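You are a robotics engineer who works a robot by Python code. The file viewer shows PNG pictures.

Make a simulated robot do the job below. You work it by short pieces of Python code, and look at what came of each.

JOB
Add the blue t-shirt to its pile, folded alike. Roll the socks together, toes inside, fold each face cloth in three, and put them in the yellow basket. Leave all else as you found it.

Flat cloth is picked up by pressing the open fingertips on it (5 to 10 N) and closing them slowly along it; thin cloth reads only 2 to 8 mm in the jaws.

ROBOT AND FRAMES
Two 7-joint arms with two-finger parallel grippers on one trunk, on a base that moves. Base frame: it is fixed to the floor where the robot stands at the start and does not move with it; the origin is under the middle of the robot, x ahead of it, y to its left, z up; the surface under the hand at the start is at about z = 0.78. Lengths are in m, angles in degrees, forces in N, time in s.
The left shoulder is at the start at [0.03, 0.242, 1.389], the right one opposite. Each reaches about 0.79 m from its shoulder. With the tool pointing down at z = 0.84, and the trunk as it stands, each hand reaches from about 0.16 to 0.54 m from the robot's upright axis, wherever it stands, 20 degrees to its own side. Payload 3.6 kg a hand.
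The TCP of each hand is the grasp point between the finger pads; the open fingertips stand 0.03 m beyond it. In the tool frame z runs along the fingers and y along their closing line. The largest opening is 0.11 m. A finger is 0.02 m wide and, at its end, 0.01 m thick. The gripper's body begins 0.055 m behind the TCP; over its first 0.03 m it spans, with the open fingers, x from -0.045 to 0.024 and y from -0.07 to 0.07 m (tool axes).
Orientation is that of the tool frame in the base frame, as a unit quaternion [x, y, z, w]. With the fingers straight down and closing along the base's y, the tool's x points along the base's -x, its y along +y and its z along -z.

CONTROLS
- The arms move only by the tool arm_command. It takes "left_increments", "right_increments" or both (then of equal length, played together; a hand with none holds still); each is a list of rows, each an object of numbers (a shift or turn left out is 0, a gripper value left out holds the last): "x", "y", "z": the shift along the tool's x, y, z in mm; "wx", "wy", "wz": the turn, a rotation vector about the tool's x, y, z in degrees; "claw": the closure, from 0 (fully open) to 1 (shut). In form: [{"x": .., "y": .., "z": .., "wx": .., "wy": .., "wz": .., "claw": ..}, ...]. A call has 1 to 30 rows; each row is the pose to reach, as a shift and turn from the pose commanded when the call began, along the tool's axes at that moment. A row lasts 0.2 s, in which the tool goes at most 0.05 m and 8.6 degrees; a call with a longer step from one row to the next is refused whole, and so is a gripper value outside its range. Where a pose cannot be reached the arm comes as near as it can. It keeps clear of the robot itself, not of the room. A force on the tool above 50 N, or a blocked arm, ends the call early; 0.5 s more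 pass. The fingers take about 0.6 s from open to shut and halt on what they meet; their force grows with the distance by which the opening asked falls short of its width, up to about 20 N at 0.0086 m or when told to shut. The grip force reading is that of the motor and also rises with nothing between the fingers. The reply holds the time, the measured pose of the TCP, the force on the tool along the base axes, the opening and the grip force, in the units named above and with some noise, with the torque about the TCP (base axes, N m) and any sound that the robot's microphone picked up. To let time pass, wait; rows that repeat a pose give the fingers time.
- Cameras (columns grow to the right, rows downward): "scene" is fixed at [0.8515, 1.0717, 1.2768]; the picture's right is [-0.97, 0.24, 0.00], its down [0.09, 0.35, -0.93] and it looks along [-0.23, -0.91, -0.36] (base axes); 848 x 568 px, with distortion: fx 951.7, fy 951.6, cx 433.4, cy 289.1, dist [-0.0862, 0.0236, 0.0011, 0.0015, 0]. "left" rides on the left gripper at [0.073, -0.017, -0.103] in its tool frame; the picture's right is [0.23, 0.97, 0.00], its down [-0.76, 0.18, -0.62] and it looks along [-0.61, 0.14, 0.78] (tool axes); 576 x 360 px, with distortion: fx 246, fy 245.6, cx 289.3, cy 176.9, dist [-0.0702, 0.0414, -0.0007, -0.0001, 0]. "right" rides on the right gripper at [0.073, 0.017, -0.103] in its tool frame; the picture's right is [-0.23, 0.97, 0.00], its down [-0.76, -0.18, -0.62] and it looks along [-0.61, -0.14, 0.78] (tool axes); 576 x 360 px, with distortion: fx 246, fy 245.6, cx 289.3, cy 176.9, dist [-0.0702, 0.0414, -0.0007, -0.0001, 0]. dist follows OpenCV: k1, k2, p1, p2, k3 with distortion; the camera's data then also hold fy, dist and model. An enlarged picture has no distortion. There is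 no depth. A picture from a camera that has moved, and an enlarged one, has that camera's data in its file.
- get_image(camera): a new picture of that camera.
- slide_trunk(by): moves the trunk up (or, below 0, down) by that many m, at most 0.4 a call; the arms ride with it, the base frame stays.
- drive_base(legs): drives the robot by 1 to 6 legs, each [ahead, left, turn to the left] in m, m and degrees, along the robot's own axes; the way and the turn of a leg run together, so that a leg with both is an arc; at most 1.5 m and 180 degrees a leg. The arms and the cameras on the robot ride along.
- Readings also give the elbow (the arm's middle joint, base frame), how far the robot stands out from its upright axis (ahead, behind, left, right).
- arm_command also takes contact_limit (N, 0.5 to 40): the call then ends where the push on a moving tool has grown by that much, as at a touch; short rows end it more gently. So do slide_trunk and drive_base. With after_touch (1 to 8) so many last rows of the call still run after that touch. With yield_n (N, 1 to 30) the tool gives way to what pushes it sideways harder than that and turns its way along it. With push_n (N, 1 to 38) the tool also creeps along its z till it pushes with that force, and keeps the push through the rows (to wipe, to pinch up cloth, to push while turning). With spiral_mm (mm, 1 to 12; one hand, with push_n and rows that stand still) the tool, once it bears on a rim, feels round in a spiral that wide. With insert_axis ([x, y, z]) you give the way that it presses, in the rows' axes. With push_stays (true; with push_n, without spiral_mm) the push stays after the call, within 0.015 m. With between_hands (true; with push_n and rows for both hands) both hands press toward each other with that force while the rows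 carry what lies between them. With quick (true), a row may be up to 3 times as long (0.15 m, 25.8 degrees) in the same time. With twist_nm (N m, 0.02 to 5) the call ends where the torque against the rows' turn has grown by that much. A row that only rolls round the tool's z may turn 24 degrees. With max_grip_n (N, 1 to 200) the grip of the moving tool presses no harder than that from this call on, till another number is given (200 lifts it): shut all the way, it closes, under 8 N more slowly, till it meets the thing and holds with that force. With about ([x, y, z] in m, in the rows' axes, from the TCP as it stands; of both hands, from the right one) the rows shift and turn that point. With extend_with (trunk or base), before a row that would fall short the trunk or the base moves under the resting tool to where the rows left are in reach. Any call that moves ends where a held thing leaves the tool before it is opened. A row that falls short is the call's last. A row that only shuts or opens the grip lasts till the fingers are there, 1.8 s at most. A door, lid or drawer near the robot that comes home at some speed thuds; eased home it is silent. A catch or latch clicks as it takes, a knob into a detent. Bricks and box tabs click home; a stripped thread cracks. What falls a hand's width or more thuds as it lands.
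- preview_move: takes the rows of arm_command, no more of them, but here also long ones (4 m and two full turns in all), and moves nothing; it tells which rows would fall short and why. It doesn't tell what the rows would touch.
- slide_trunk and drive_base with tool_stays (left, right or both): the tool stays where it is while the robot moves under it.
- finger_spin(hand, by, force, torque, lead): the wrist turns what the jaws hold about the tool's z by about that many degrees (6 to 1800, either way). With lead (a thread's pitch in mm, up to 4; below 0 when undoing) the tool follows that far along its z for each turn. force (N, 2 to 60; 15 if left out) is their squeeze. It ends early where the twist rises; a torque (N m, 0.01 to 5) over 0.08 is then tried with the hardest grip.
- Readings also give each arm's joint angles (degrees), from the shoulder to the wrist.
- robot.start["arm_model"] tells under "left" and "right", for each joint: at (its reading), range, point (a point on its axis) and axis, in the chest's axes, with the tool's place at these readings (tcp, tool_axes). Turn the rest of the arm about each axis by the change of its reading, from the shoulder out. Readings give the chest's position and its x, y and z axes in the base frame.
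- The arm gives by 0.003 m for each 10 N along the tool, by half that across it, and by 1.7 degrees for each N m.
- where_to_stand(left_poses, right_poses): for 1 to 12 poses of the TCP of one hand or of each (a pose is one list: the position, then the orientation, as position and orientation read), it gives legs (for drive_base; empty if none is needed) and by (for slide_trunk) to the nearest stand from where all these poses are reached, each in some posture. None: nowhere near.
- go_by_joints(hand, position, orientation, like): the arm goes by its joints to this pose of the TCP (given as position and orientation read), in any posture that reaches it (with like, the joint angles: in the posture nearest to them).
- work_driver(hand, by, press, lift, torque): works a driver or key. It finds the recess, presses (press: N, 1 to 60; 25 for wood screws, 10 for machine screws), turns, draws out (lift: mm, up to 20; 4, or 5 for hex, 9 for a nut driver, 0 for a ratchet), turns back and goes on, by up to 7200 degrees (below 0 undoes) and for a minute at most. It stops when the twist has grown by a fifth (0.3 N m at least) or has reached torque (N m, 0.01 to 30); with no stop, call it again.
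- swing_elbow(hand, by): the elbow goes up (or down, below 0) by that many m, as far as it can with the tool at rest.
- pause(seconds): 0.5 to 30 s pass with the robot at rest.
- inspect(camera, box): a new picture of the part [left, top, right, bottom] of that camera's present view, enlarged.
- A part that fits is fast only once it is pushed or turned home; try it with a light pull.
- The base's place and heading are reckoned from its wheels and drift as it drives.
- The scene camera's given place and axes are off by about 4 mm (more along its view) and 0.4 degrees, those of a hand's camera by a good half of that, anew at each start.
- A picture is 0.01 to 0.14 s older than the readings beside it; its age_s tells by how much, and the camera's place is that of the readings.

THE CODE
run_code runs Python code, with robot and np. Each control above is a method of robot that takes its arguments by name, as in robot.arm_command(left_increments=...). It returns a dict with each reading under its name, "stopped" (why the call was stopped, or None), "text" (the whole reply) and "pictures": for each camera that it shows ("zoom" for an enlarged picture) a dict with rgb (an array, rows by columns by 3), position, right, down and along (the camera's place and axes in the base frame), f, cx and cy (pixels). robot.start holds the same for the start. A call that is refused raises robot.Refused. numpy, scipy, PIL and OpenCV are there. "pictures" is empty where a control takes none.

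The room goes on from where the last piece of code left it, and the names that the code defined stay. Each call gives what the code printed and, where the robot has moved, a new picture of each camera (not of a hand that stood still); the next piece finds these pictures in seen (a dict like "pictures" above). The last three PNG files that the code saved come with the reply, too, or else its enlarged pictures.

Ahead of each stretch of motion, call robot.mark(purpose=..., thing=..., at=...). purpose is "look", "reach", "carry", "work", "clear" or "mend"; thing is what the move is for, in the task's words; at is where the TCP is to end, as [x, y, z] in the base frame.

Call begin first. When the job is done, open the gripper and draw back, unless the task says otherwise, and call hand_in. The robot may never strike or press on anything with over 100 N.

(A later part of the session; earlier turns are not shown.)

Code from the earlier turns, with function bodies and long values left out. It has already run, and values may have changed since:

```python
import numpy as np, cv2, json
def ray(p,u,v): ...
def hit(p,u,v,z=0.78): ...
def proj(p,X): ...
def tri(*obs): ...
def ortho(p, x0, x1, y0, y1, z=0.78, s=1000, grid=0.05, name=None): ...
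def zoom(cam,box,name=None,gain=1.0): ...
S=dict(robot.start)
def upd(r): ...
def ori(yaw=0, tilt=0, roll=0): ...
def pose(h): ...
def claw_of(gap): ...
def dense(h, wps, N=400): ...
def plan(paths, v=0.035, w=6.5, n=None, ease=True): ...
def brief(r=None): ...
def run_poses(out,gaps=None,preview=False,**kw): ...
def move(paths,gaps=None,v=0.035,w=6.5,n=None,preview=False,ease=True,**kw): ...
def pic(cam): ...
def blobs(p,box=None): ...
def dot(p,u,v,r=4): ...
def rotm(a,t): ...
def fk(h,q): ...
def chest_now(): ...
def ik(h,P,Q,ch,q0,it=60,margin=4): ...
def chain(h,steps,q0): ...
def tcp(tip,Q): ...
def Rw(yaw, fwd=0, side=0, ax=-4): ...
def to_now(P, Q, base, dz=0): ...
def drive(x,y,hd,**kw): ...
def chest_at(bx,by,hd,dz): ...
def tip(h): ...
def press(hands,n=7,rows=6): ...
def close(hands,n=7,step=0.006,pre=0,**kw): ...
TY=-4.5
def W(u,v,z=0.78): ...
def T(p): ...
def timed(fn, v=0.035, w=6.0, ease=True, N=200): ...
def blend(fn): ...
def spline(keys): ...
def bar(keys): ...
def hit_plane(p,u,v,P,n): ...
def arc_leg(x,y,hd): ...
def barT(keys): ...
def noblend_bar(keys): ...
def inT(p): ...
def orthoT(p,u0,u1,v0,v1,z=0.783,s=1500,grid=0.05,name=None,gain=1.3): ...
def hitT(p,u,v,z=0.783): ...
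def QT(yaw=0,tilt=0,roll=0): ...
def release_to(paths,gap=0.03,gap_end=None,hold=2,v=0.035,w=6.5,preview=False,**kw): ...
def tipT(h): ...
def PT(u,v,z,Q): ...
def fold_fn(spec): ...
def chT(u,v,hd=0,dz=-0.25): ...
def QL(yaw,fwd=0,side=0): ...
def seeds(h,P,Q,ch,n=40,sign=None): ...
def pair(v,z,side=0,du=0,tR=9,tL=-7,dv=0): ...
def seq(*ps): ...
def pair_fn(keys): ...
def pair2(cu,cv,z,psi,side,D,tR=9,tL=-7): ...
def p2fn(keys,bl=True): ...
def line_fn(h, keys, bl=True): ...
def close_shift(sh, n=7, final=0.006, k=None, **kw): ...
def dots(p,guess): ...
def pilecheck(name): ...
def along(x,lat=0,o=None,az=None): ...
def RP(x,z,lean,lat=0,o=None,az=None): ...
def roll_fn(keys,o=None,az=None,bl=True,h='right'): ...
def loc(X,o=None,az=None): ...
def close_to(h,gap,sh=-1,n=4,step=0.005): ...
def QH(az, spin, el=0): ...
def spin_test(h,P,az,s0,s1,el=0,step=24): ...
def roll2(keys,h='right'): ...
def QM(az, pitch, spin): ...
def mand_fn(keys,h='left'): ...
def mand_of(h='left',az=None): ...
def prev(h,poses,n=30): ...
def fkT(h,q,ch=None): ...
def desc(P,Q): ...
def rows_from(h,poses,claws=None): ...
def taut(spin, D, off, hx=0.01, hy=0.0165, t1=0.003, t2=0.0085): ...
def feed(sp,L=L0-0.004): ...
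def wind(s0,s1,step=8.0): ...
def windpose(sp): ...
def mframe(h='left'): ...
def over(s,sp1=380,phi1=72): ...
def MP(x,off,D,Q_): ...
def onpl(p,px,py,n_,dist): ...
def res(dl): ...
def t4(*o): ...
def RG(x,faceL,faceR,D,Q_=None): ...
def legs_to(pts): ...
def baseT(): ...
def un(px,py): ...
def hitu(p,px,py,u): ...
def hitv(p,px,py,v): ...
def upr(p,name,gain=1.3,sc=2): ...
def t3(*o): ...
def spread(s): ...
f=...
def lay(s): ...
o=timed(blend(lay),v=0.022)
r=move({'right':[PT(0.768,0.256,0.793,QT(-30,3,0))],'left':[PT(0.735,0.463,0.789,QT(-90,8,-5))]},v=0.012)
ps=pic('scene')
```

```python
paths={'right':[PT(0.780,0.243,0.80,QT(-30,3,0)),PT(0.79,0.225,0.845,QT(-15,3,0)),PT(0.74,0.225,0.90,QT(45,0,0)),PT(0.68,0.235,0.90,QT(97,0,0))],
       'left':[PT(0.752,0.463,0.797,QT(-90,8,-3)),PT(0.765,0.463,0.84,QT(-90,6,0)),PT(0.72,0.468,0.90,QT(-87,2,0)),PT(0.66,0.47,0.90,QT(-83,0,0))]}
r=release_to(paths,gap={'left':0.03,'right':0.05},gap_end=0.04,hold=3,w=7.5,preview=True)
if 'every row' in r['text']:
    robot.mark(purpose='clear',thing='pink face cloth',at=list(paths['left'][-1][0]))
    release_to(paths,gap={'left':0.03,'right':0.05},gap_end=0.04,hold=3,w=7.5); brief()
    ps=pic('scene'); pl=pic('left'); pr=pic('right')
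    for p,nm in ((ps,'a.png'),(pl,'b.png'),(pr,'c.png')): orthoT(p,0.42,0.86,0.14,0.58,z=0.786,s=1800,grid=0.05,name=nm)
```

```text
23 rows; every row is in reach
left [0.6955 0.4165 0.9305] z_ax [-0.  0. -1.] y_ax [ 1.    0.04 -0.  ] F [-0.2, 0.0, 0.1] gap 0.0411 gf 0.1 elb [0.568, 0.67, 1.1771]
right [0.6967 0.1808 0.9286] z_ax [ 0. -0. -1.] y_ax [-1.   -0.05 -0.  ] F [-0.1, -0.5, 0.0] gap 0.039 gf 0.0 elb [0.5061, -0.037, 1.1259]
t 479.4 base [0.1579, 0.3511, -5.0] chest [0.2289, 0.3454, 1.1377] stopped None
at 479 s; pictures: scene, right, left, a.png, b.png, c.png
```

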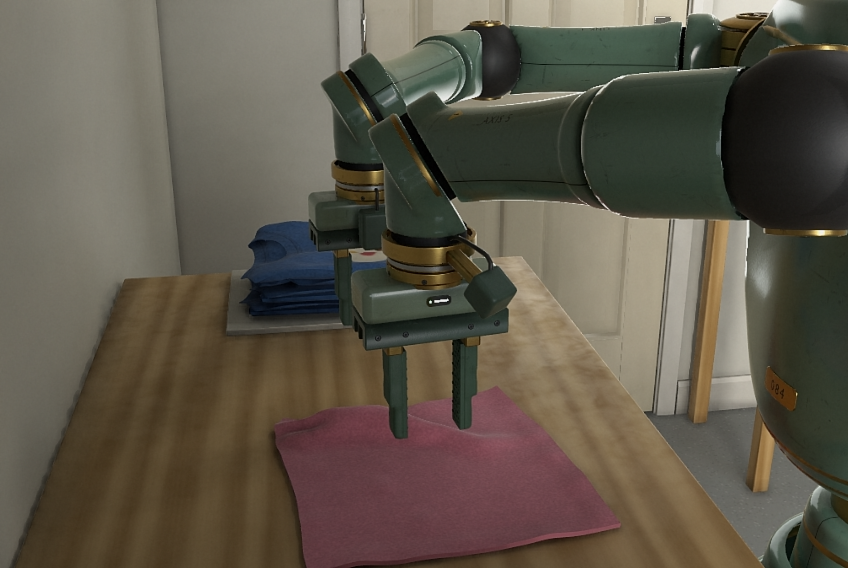

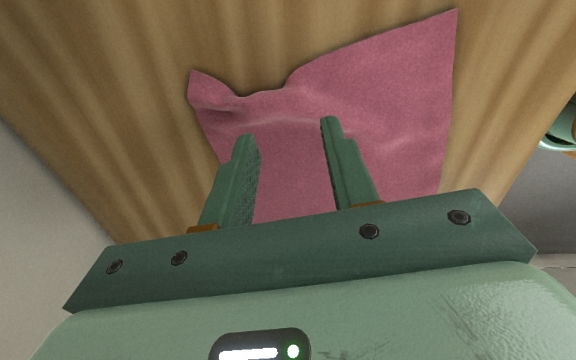

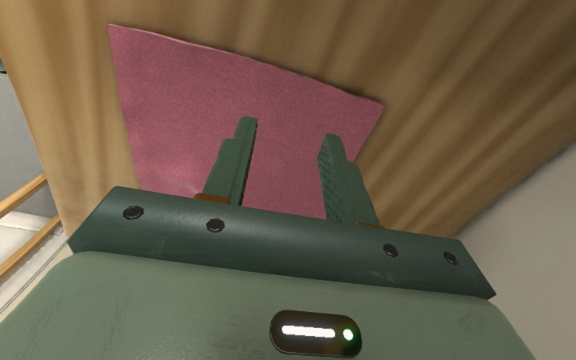

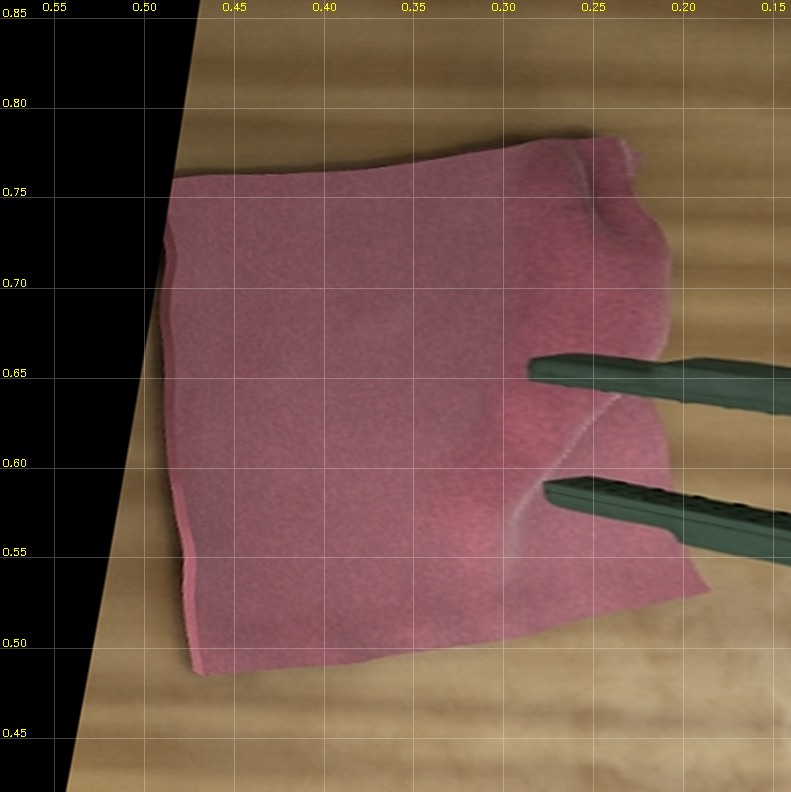

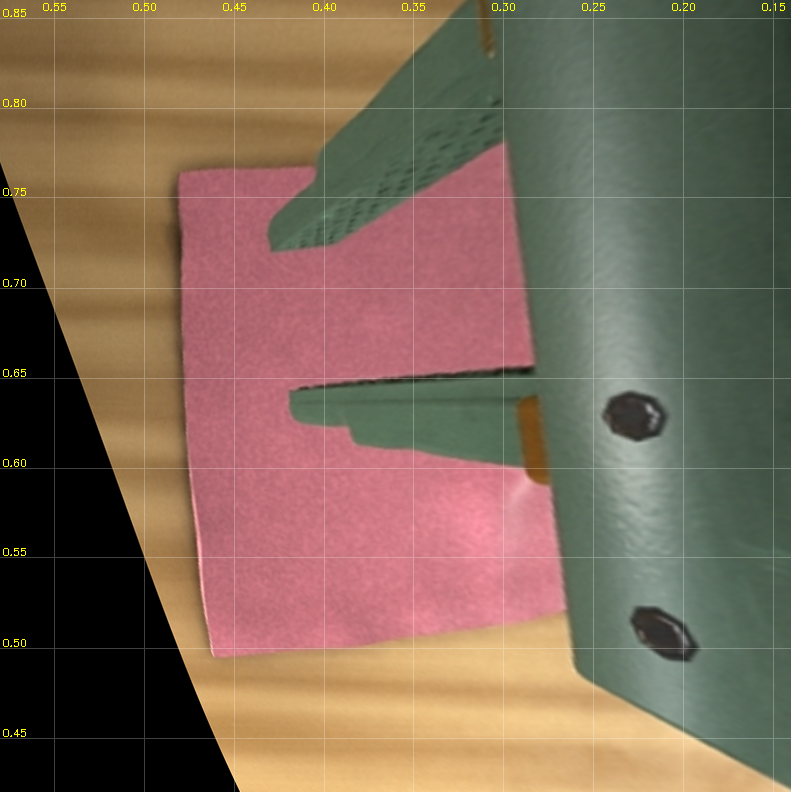

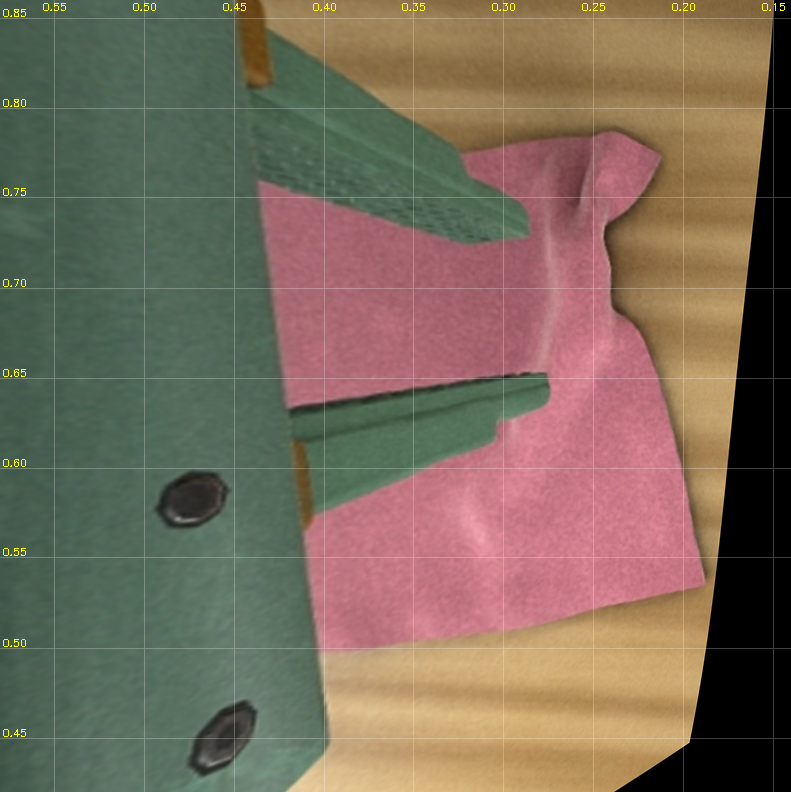

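```python
pL=(0.584,0.453); pR=(0.616,0.226)
paths={'left':[PT(pL[0]+0.005,pL[1]+0.002,0.83,QT(-82,0,0)),PT(*pL,0.793,QT(-82,0,0))],'right':[PT(pR[0]+0.005,pR[1],0.83,QT(98,0,0)),PT(*pR,0.793,QT(98,0,0))]}
r=move(paths,v=0.028,preview=True)
if 'every row' in r['text']:
    robot.mark(purpose='reach',thing='pink face cloth',at=list(paths['left'][-1][0]))
    move(paths,{'left':0.04,'right':0.04},v=0.028)
    press(['left','right'],6,6); print(tipT('left'),tipT('right'),S['left_force'],S['right_force'])
    close_shift({'left':0,'right':0},n=6,final=0.009); brief(); print(tipT('left'),tipT('right'))
```

```text
7 rows; every row is in reach
[0.5842 0.4535 0.7837] [0.6157 0.2256 0.7821] [0.8, 0.2, 5.3] [-1.7, -1.0, 5.5]
left [0.6194 0.4055 0.8136] z_ax [ 0.    0.01 -1.  ] y_ax [1.   0.06 0.  ] F [0.9, 0.0, 5.5] gap 0.0045 gf 19.5 elb [0.5709, 0.6679, 1.114]
right [0.63   0.1771 0.8125] z_ax [-0. -0. -1.] y_ax [-1.   -0.06  0.  ] F [-1.2, -1.5, 5.8] gap 0.0048 gf 19.8 elb [0.4811, -0.0629, 1.0589]
t 487.0 base [0.1579, 0.3511, -5.0] chest [0.2281, 0.3454, 1.1379] stopped None
[0.5857 0.453  0.7836] [0.6141 0.2258 0.7825]
at 487 s; pictures: scene, right, left
```

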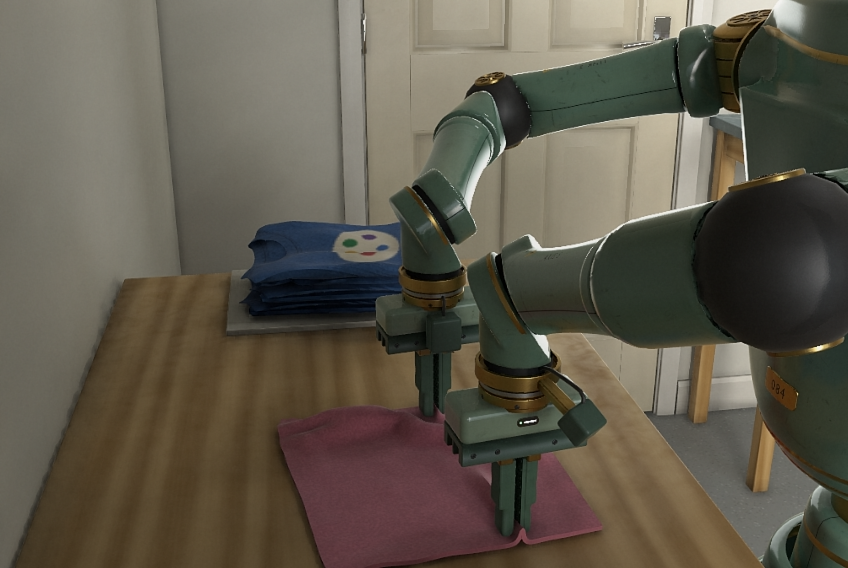

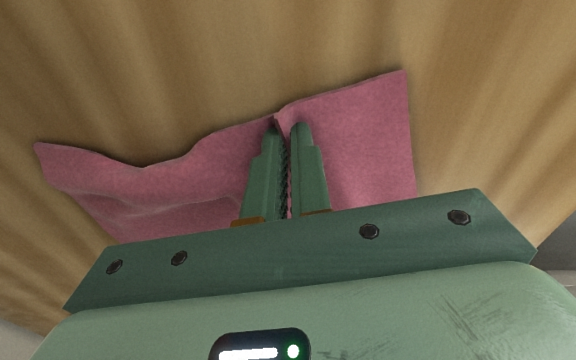

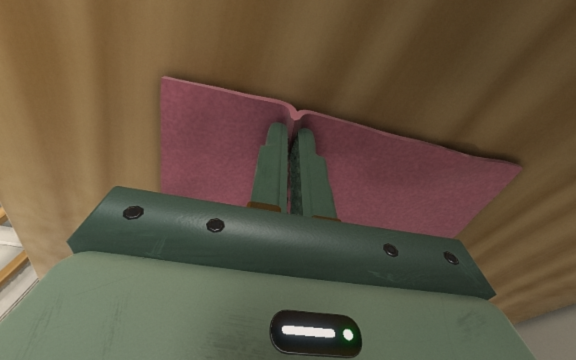

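```python
def BAR(u,v,z,be,L,lean=0,tR=0,tL=0):
    # two pinches on one ridge; be: heading of the bar's forward side; lean>0: fingers point to the forward side
    n_=np.array([-np.sin(np.radians(be)),np.cos(np.radians(be))])
    return {'left':PT(u+n_[0]*L/2,v+n_[1]*L/2,z,QT(be-90,tL,lean)),'right':PT(u-n_[0]*L/2,v-n_[1]*L/2,z,QT(be+90,tR,-lean))}
def bar_now():
    a,b=tipT('left'),tipT('right'); m=(a+b)/2; d_=a-b
    return [m[0],m[1],m[2],np.degrees(np.arctan2(-d_[0],d_[1])),np.hypot(d_[0],d_[1])]
def bar_fn(keys,base=None,bl=True):
    f=spline(keys)
    def g(s):
        F=BAR(*f(s))
        return F if base is None else {h:to_now(*F[h],base) for h in F}
    return blend(g) if bl else g
def base_of(u,v,hd):
    w_=W(u,v); return (w_[0],w_[1],TY+hd)
def key_now(k,bt):
    # a bar key at the stand bt, as it is at the present stand
    b=baseT(); th=np.radians(b[2]-bt[2]); d_=np.array([k[0]-bt[0],k[1]-bt[1]])
    d_=np.array([[np.cos(th),-np.sin(th)],[np.sin(th),np.cos(th)]])@d_
    return [b[0]+d_[0],b[1]+d_[1],k[2],k[3]+b[2]-bt[2]]+list(k[4:])
def prev2(F):
    return robot.preview_move(**{h+'_increments':rows_from(h,[f[h] for f in F]) for h in F[0]})['text']
k0=bar_now(); print(np.round(k0,3)); L=0.231
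bt=(0.11,1.02,12)
kc=key_now([0.645,1.0,1.07,90,L,0,-6,0],bt); print(np.round(kc,3))
lift=[k0+[0,0,0],[k0[0]+0.02,k0[1],0.87,k0[3],L,0,0,0],[0.645,0.32,1.0,25,L,0,-2,0],kc]
g=bar_fn(lift); A=[g(s) for s in np.linspace(0,1,13)[1:]]
B=[BAR(*key_now(k,bt)) for k in ([0.645,1.0,0.98,90,L,0,-6,0],[0.645,1.05,0.93,90,L,0,-6,0],[0.645,1.098,0.87,90,L,0,-6,0],[0.645,1.06,0.85,90,L,15,-6,0],[0.645,1.02,0.812,90,L,30,-6,0])]
print(prev2(A+B))
```

```text
[0.6   0.339 0.783 7.103 0.229]
[ 0.648  0.227  1.07  77.5    0.231  0.    -6.     0.   ]
every row is in reach
at 487 s; pictures: scene
```

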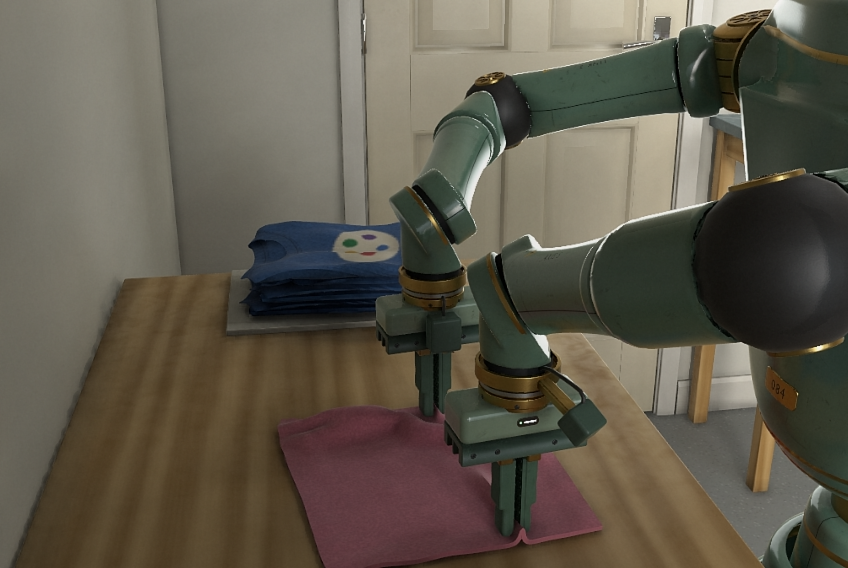

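```python
o=timed(g,v=0.028,w=6)
robot.mark(purpose='work',thing='pink face cloth',at=list(o['left'][-1][0]))
r=run_poses(o); brief()
zl=zoom('left',[140,0,440,188],'b.png',1.4)
zs=zoom('scene',[200,100,700,436],'a.png',1.4)
```

```text
left [0.5538 0.21   1.0976] z_ax [-0.   -0.01 -1.  ] y_ax [ 0.3   0.96 -0.01] F [-0.1, 0.1, -0.1] gap 0.0043 gf 20.3 elb [0.5139, 0.4971, 1.309]
right [0.7702 0.1407 1.0979] z_ax [ 0.11 -0.03 -0.99] y_ax [-0.3  -0.95 -0.01] F [-0.3, -0.5, -0.2] gap 0.0045 gf 20.3 elb [0.5201, 0.005, 1.181]
t 491.5 base [0.1579, 0.3511, -5.0] chest [0.2291, 0.3456, 1.1373] stopped None
at 493 s; pictures: scene, right, left, b.png, a.png
```

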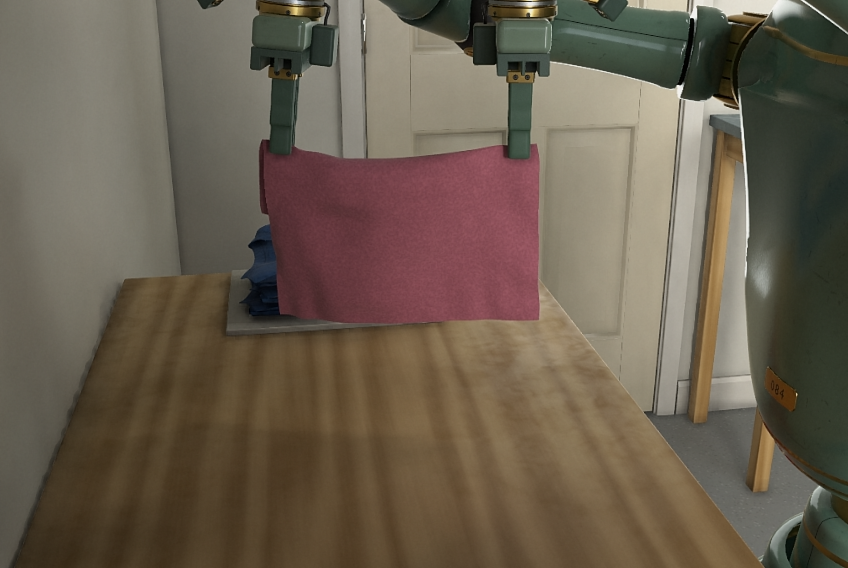

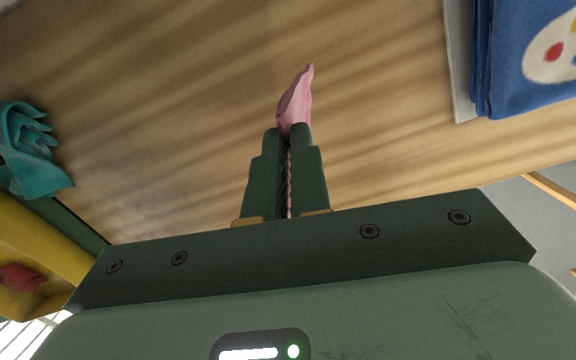

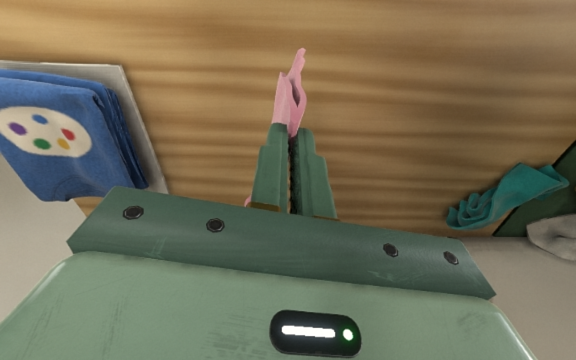

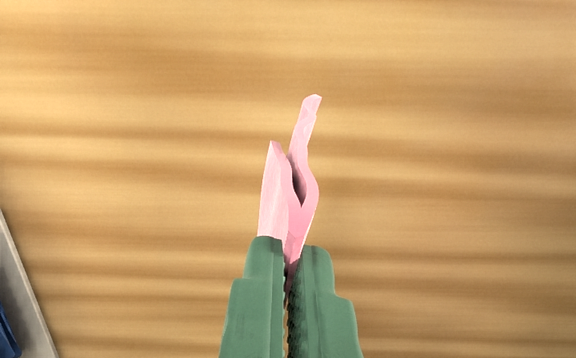

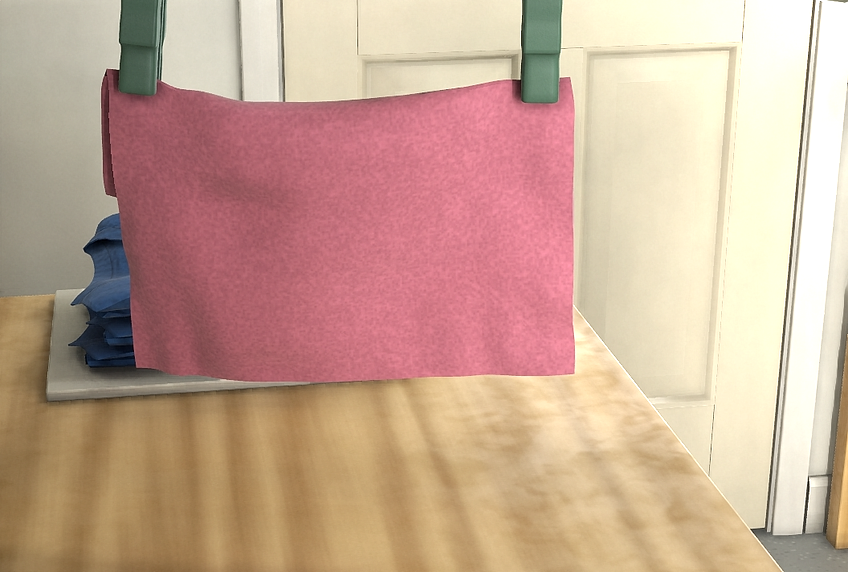

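```python
def on_bar(p,px,py):
    a,b=tip('left'),tip('right'); d_=b-a; d_[2]=0; d_/=np.linalg.norm(d_); n_=np.cross(d_,[0,0,1])
    o_,r_=ray(p,px,py); X=o_+r_*((a-o_)@n_)/(r_@n_); return np.round([(X-a)@d_,X[2]-a[2]],3)
for nm,px,py in [('L tip',540,102),('R tip',138,94),('top L',571,78),('bot L',574,374),('top R',107,70),('bot R',136,368),('F R',108,195),('bot mid',340,381),('top mid',300,102)]: print(nm,on_bar(zs,px,py))
robot.mark(purpose='carry',thing='pink face cloth',at=list(BAR(0.645,1.0,1.07,90,L)['left'][0]))
r=upd(robot.drive_base(legs=legs_to([(0.07,0.66,6),bt]))); brief(); print(baseT(),np.round(bar_now(),3))
```

```text
L tip [-0.004 -0.002]
R tip [ 0.23  -0.001]
top L [-0.022  0.012]
bot L [-0.031 -0.172]
top R [0.248 0.013]
bot R [ 0.242 -0.175]
F R [ 0.252 -0.063]
bot mid [ 0.114 -0.18 ]
top mid [ 0.135 -0.004]
left [0.607  0.9578 1.0972] z_ax [-0.  0. -1.] y_ax [ 0.08  1.   -0.  ] F [-0.1, -0.4, -0.4] gap 0.0043 gf 19.9 elb [0.5058, 1.2288, 1.309]
right [0.8334 0.9369 1.0974] z_ax [ 0.11 -0.   -0.99] y_ax [-0.09 -1.   -0.01] F [-0.5, -0.2, -0.2] gap 0.0045 gf 20.6 elb [0.618, 0.7501, 1.181]
t 497.6 base [0.1919, 1.0139, 7.3] chest [0.2613, 1.0203, 1.1373] stopped None
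[ 0.112  1.026 11.8  ] [ 0.645  1.001  1.067 89.281  0.231]
at 498 s; pictures: scene, right, left
```

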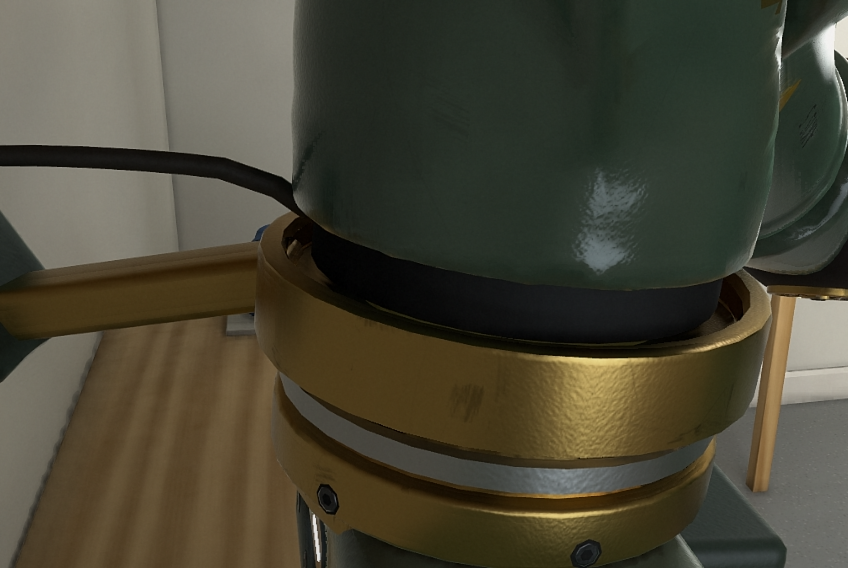

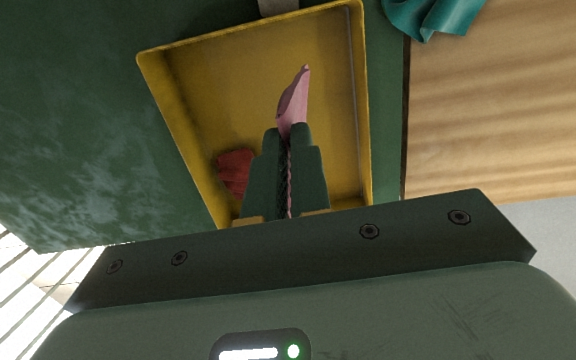

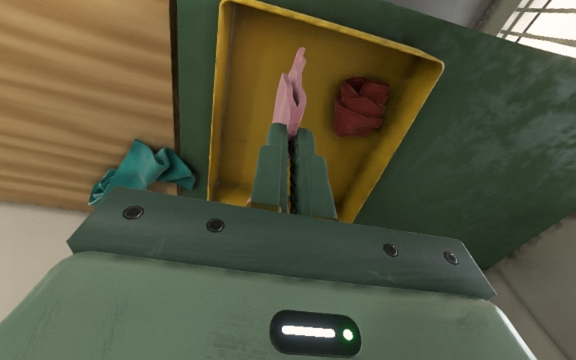

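```python
pl=pic('left'); pr=pic('right')
orthoT(pl,0.42,0.90,0.86,1.28,z=0.856,s=1800,grid=0.02,name='a.png',gain=1.8)
orthoT(pr,0.42,0.90,0.86,1.28,z=0.856,s=1800,grid=0.02,name='b.png',gain=1.8)
orthoT(pl,0.46,0.72,1.02,1.26,z=0.805,s=3000,grid=0.02,name='c.png',gain=2.2)
```

```text
at 501 s; pictures: a.png, b.png, c.png
```

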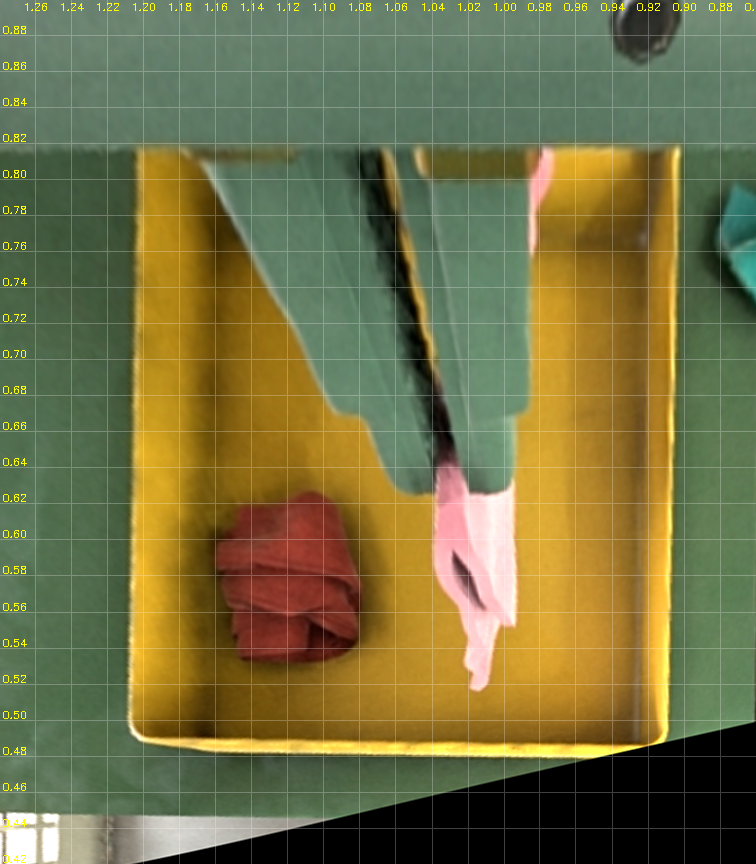

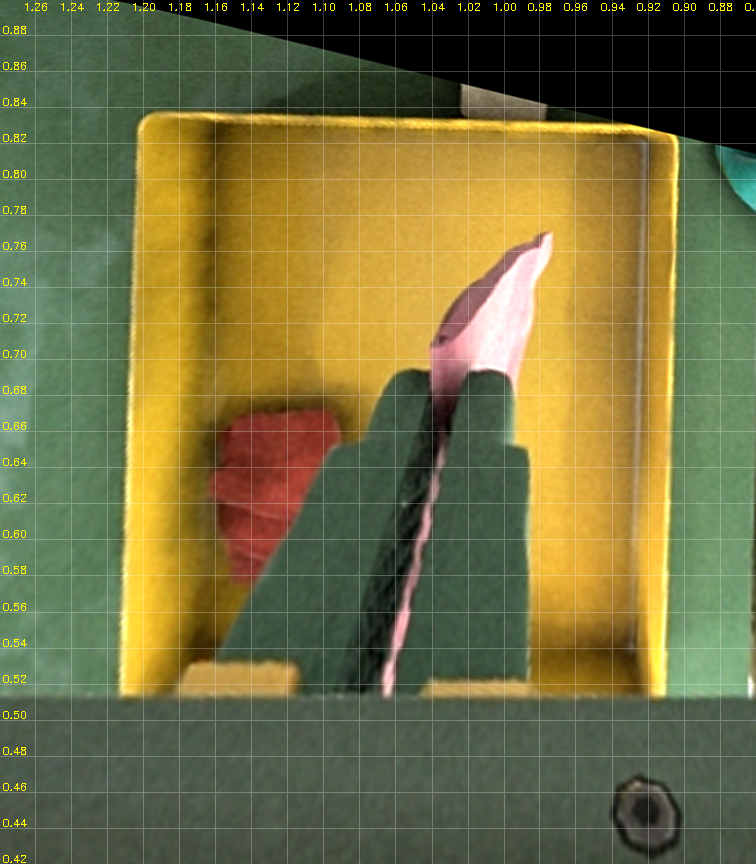

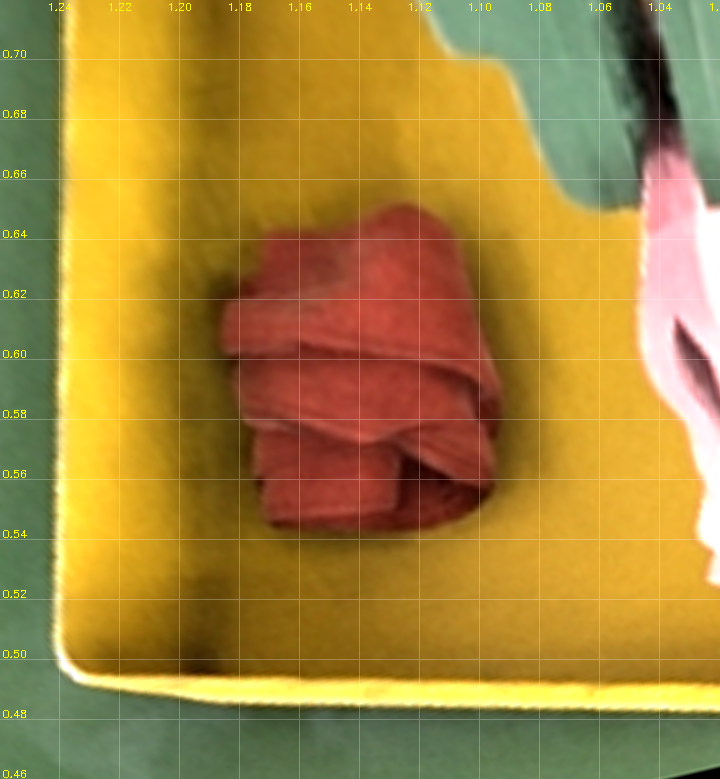

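```python
zf=0.785; vb=0.988; uc=0.66; be=90.7
k0=bar_now()+[0,-6,0]
keys=[k0]+[[uc,vb+o_,zf+h_,be,L,0,-6,0] for o_,h_ in ((-0.008,0.225),(0.0,0.183),(0.028,0.158),(0.06,0.127),(0.083,0.10),(0.087,0.076))]
o=timed(bar_fn(keys),v=0.018)
r=run_poses(o,preview=True)
if 'every row' in r['text']:
    robot.mark(purpose='work',thing='pink face cloth',at=list(o['left'][-1][0]))
    r=run_poses(o); brief()
    zl=zoom('left',[120,0,420,188],'a.png',1.8); zr=zoom('right',[150,0,450,188],'b.png',1.8)
```

```text
16 rows; every row is in reach
left [0.6268 1.0283 0.8909] z_ax [ 0.  0. -1.] y_ax [0.07 1.   0.  ] F [-0.3, -0.1, 0.0] gap 0.0043 gf 20.3 elb [0.5579, 1.2932, 1.176]
right [0.8546 1.0124 0.8911] z_ax [ 0.1  -0.01 -0.99] y_ax [-0.06 -1.   -0.  ] F [-0.3, 0.0, -0.2] gap 0.0045 gf 19.7 elb [0.614, 0.8251, 1.0681]
t 504.1 base [0.1919, 1.0138, 7.3] chest [0.2615, 1.0204, 1.1372] stopped None
at 504 s; pictures: scene, right, left, a.png, b.png
```

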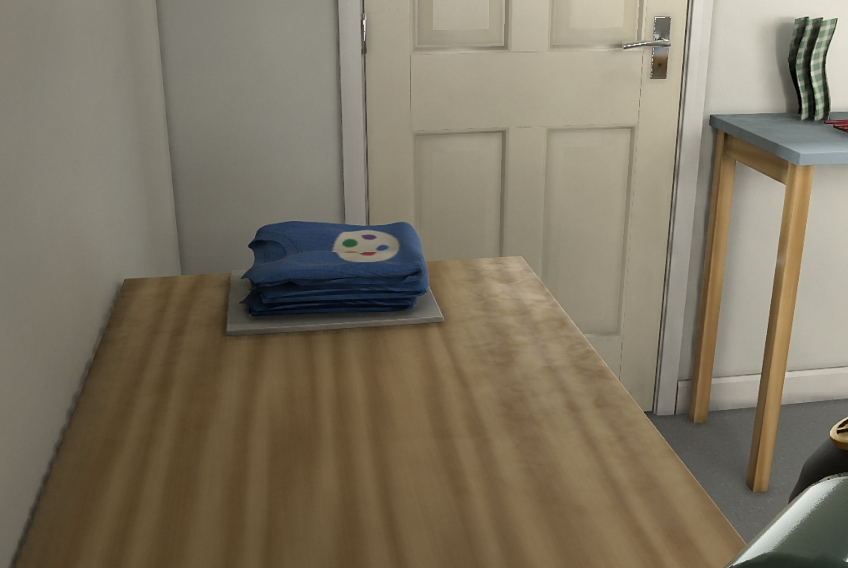

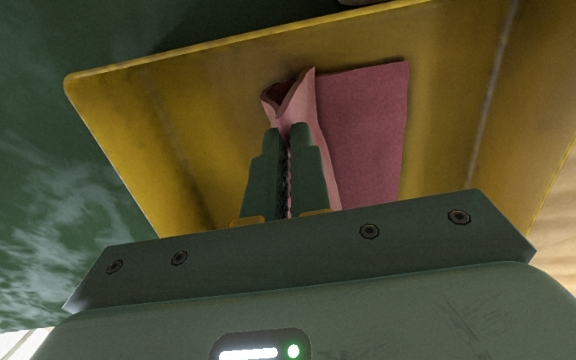

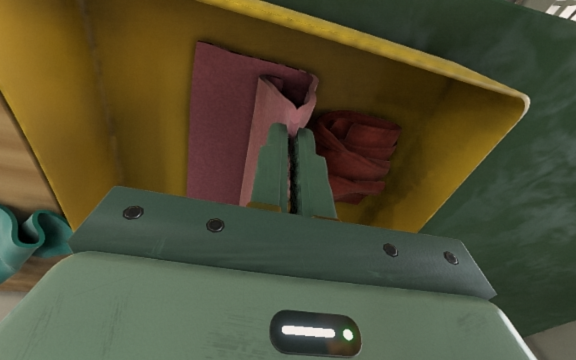

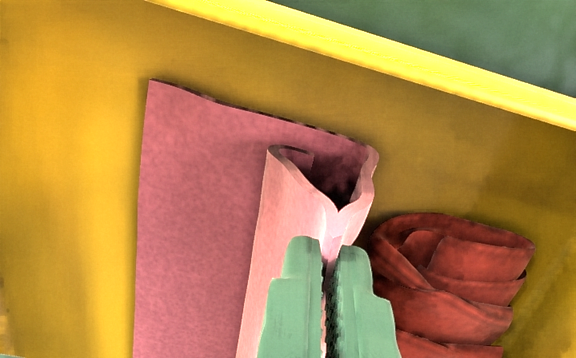

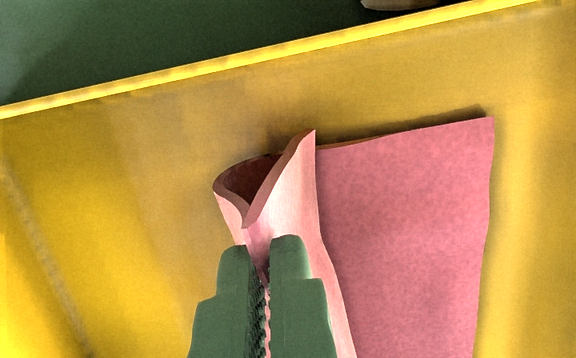

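```python
for nm,p,px,py,z in [('B corner L',zl,150,80,0.791),('B edge L',zl,134,350,0.791),('F corner L',zl,312,154,0.797),('F bulge L',zl,267,150,0.805),('F mid',zl,238,350,0.805),('fold L',zl,379,155,0.81),
                     ('B corner R',zr,494,117,0.791),('B edge R',zr,471,350,0.791),('F corner R',zr,314,130,0.798),('F mid',zr,356,350,0.80),('fold R',zr,213,187,0.815)]:
    print(nm,hitT(p,px,py,z).round(3))
print(tipT('left'),tipT('right'))
```

```text
B corner L [0.521 0.998 0.791]
B edge L [0.666 0.99  0.791]
F corner L [0.532 1.065 0.797]
F bulge L [0.532 1.047 0.805]
F mid [0.639 1.049 0.805]
fold L [0.522 1.09  0.81 ]
B corner R [0.792 0.98  0.791]
B edge R [0.675 0.986 0.791]
F corner R [0.803 1.053 0.798]
F mid [0.693 1.048 0.8  ]
fold R [0.793 1.096 0.815]
[0.5442 1.0744 0.8609] [0.7756 1.0764 0.8613]
at 504 s; pictures: none, as the robot has not moved
```

```python
k0=bar_now()+[0,-6,0]
keys=[k0,[uc,1.070,zf+0.071,89.5,L,4,-6,0],[uc,1.048,zf+0.061,88.5,L,12,-6,0],[uc,1.022,zf+0.043,87,L,22,-6,0],[uc,1.001,zf+0.021,86.2,L,30,-6,0]]
o=timed(bar_fn(keys),v=0.014,w=5)
r=run_poses(o,preview=True)
if 'every row' in r['text']:
    robot.mark(purpose='work',thing='pink face cloth',at=list(o['left'][-1][0]))
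    r=run_poses(o); brief()
    zl=zoom('left',[150,0,450,188],'a.png',1.8); zr=zoom('right',[130,0,430,188],'b.png',1.8)
```

```text
11 rows; left hand would fall short: row 10, 11 (row 10: joint 2 at its end (1 is at the shoulder); short by 0.008 m and 2.0 degrees; no clear posture reaches the last pose from here; it does with the base -0.071 m ahead and -0.071 to the left; it does with the tool turned by [-2.0, -13.0, -7.0] degrees about the base axes; with extend_with the robot looks for a place from which the rows are in reach)
at 504 s; pictures: scene
```

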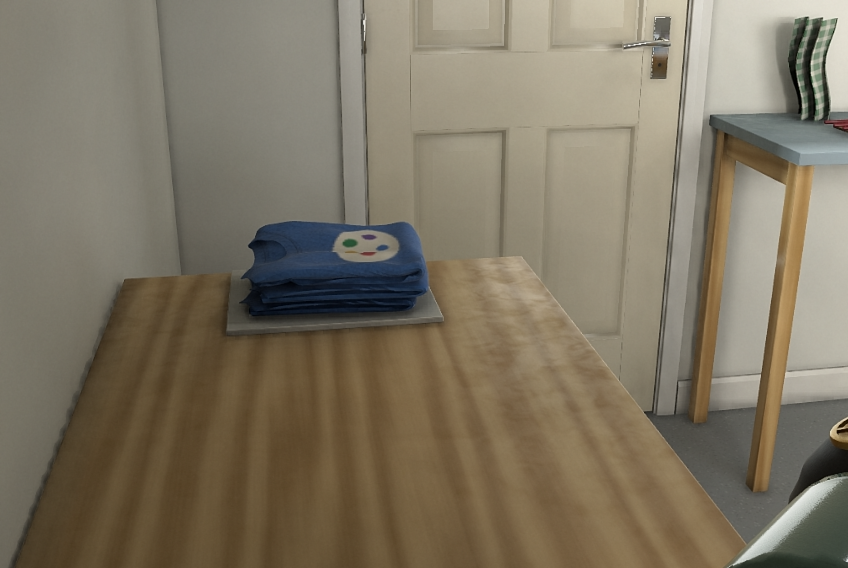

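```python
keys=[k0,[uc,1.070,zf+0.071,89.5,L,2,-6,0],[uc,1.048,zf+0.061,88.5,L,7,-6,0],[uc,1.022,zf+0.043,87,L,12,-6,0],[uc,1.000,zf+0.022,86.2,L,16,-6,0]]
o=timed(bar_fn(keys),v=0.014,w=5)
r=run_poses(o,preview=True)
if 'every row' in r['text']:
    robot.mark(purpose='work',thing='pink face cloth',at=list(o['left'][-1][0]))
    r=run_poses(o); brief()
    zl=zoom('left',[150,0,450,188],'a.png',1.8); zr=zoom('right',[130,0,430,188],'b.png',1.8)
```

```text
10 rows; every row is in reach
left [0.621  0.9521 0.8356] z_ax [ 0.04  0.27 -0.96] y_ax [0.14 0.95 0.27] F [-0.5, 0.3, 0.4] gap 0.0043 gf 20.1 elb [0.547, 1.1631, 1.1229]
right [0.8463 0.9196 0.836 ] z_ax [ 0.14  0.26 -0.96] y_ax [-0.11 -0.95 -0.27] F [0.0, -0.7, 0.1] gap 0.0045 gf 20.1 elb [0.5851, 0.7001, 1.006]
t 506.5 base [0.1919, 1.0138, 7.3] chest [0.2617, 1.0204, 1.1362] stopped None
at 506 s; pictures: scene, right, left, a.png, b.png
```

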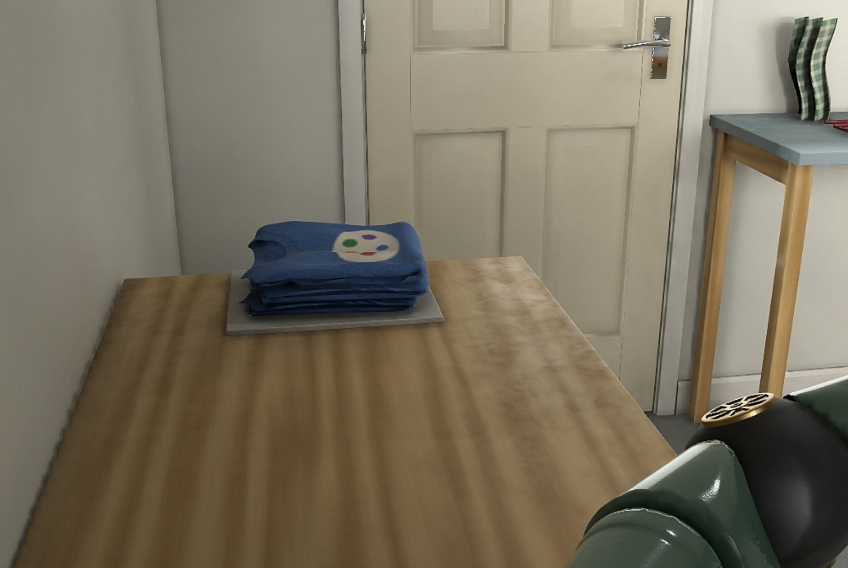

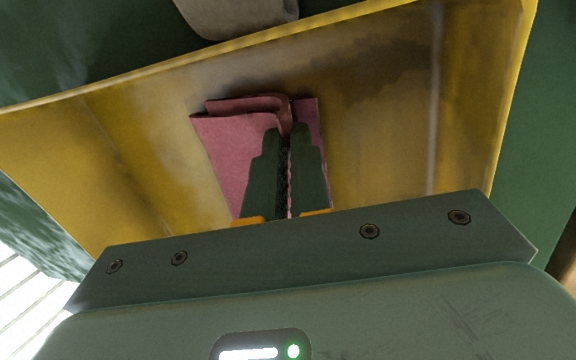

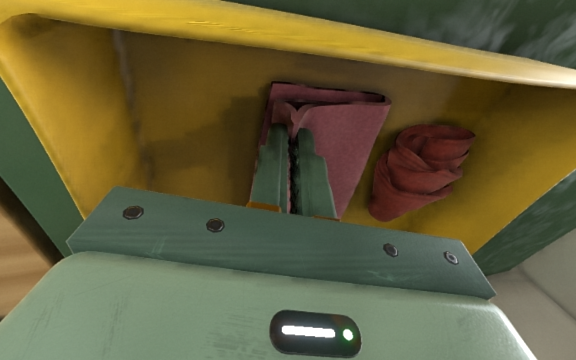

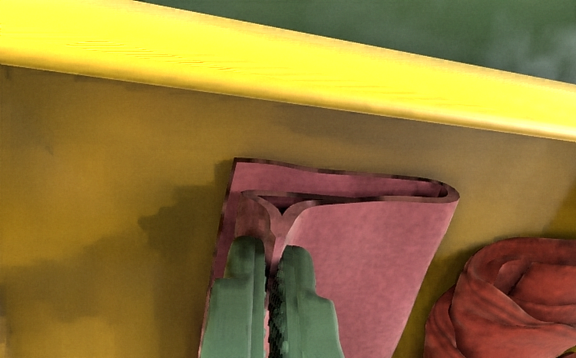

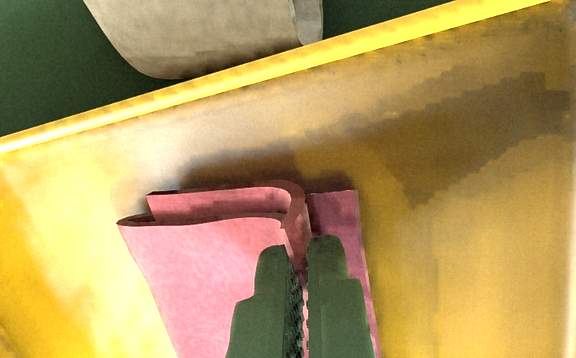

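```python
b1=BAR(uc,0.990,zf+0.028,86.2,L,14,-6,0); b2=BAR(uc,0.980,zf+0.07,86.2,L,8,-6,0)
paths={'left':[b1['left'],b2['left'],PT(0.545,1.0,0.92,QT(-4,0,0)),PT(0.545,1.04,0.96,QT(-4,0,0))],
       'right':[b1['right'],b2['right'],PT(0.765,0.92,0.94,QT(150,-6,0)),PT(0.76,0.77,0.95,QT(70,0,-8))]}
r=release_to(paths,gap=0.03,gap_end=0.04,hold=3,w=7.5,preview=True)
if 'every row' in r['text']:
    robot.mark(purpose='clear',thing='pink face cloth',at=list(paths['left'][-1][0]))
    release_to(paths,gap=0.03,gap_end=0.04,hold=3,w=7.5); brief()
    pl=pic('left'); pr=pic('right')
    orthoT(pl,0.47,0.85,0.88,1.24,z=0.803,s=2200,grid=0.02,name='a.png',gain=1.8)
    orthoT(pr,0.66,1.02,0.58,0.94,z=0.80,s=2200,grid=0.02,name='b.png',gain=1.8)
```

```text
21 rows; every row is in reach
left [0.6246 0.9942 0.9908] z_ax [ 0.  0. -1.] y_ax [0.15 0.99 0.  ] F [-0.3, 0.0, 0.1] gap 0.0404 gf 0.0 elb [0.5529, 1.273, 1.2107]
right [0.814  0.7103 0.9801] z_ax [ 0.12 -0.06 -0.99] y_ax [-0.9   0.41 -0.13] F [0.0, -0.4, 0.0] gap 0.0405 gf 0.0 elb [0.544, 0.5739, 1.1279]
t 511.3 base [0.1919, 1.0138, 7.3] chest [0.2614, 1.0204, 1.1363] stopped None
at 511 s; pictures: scene, right, left, a.png, b.png
```

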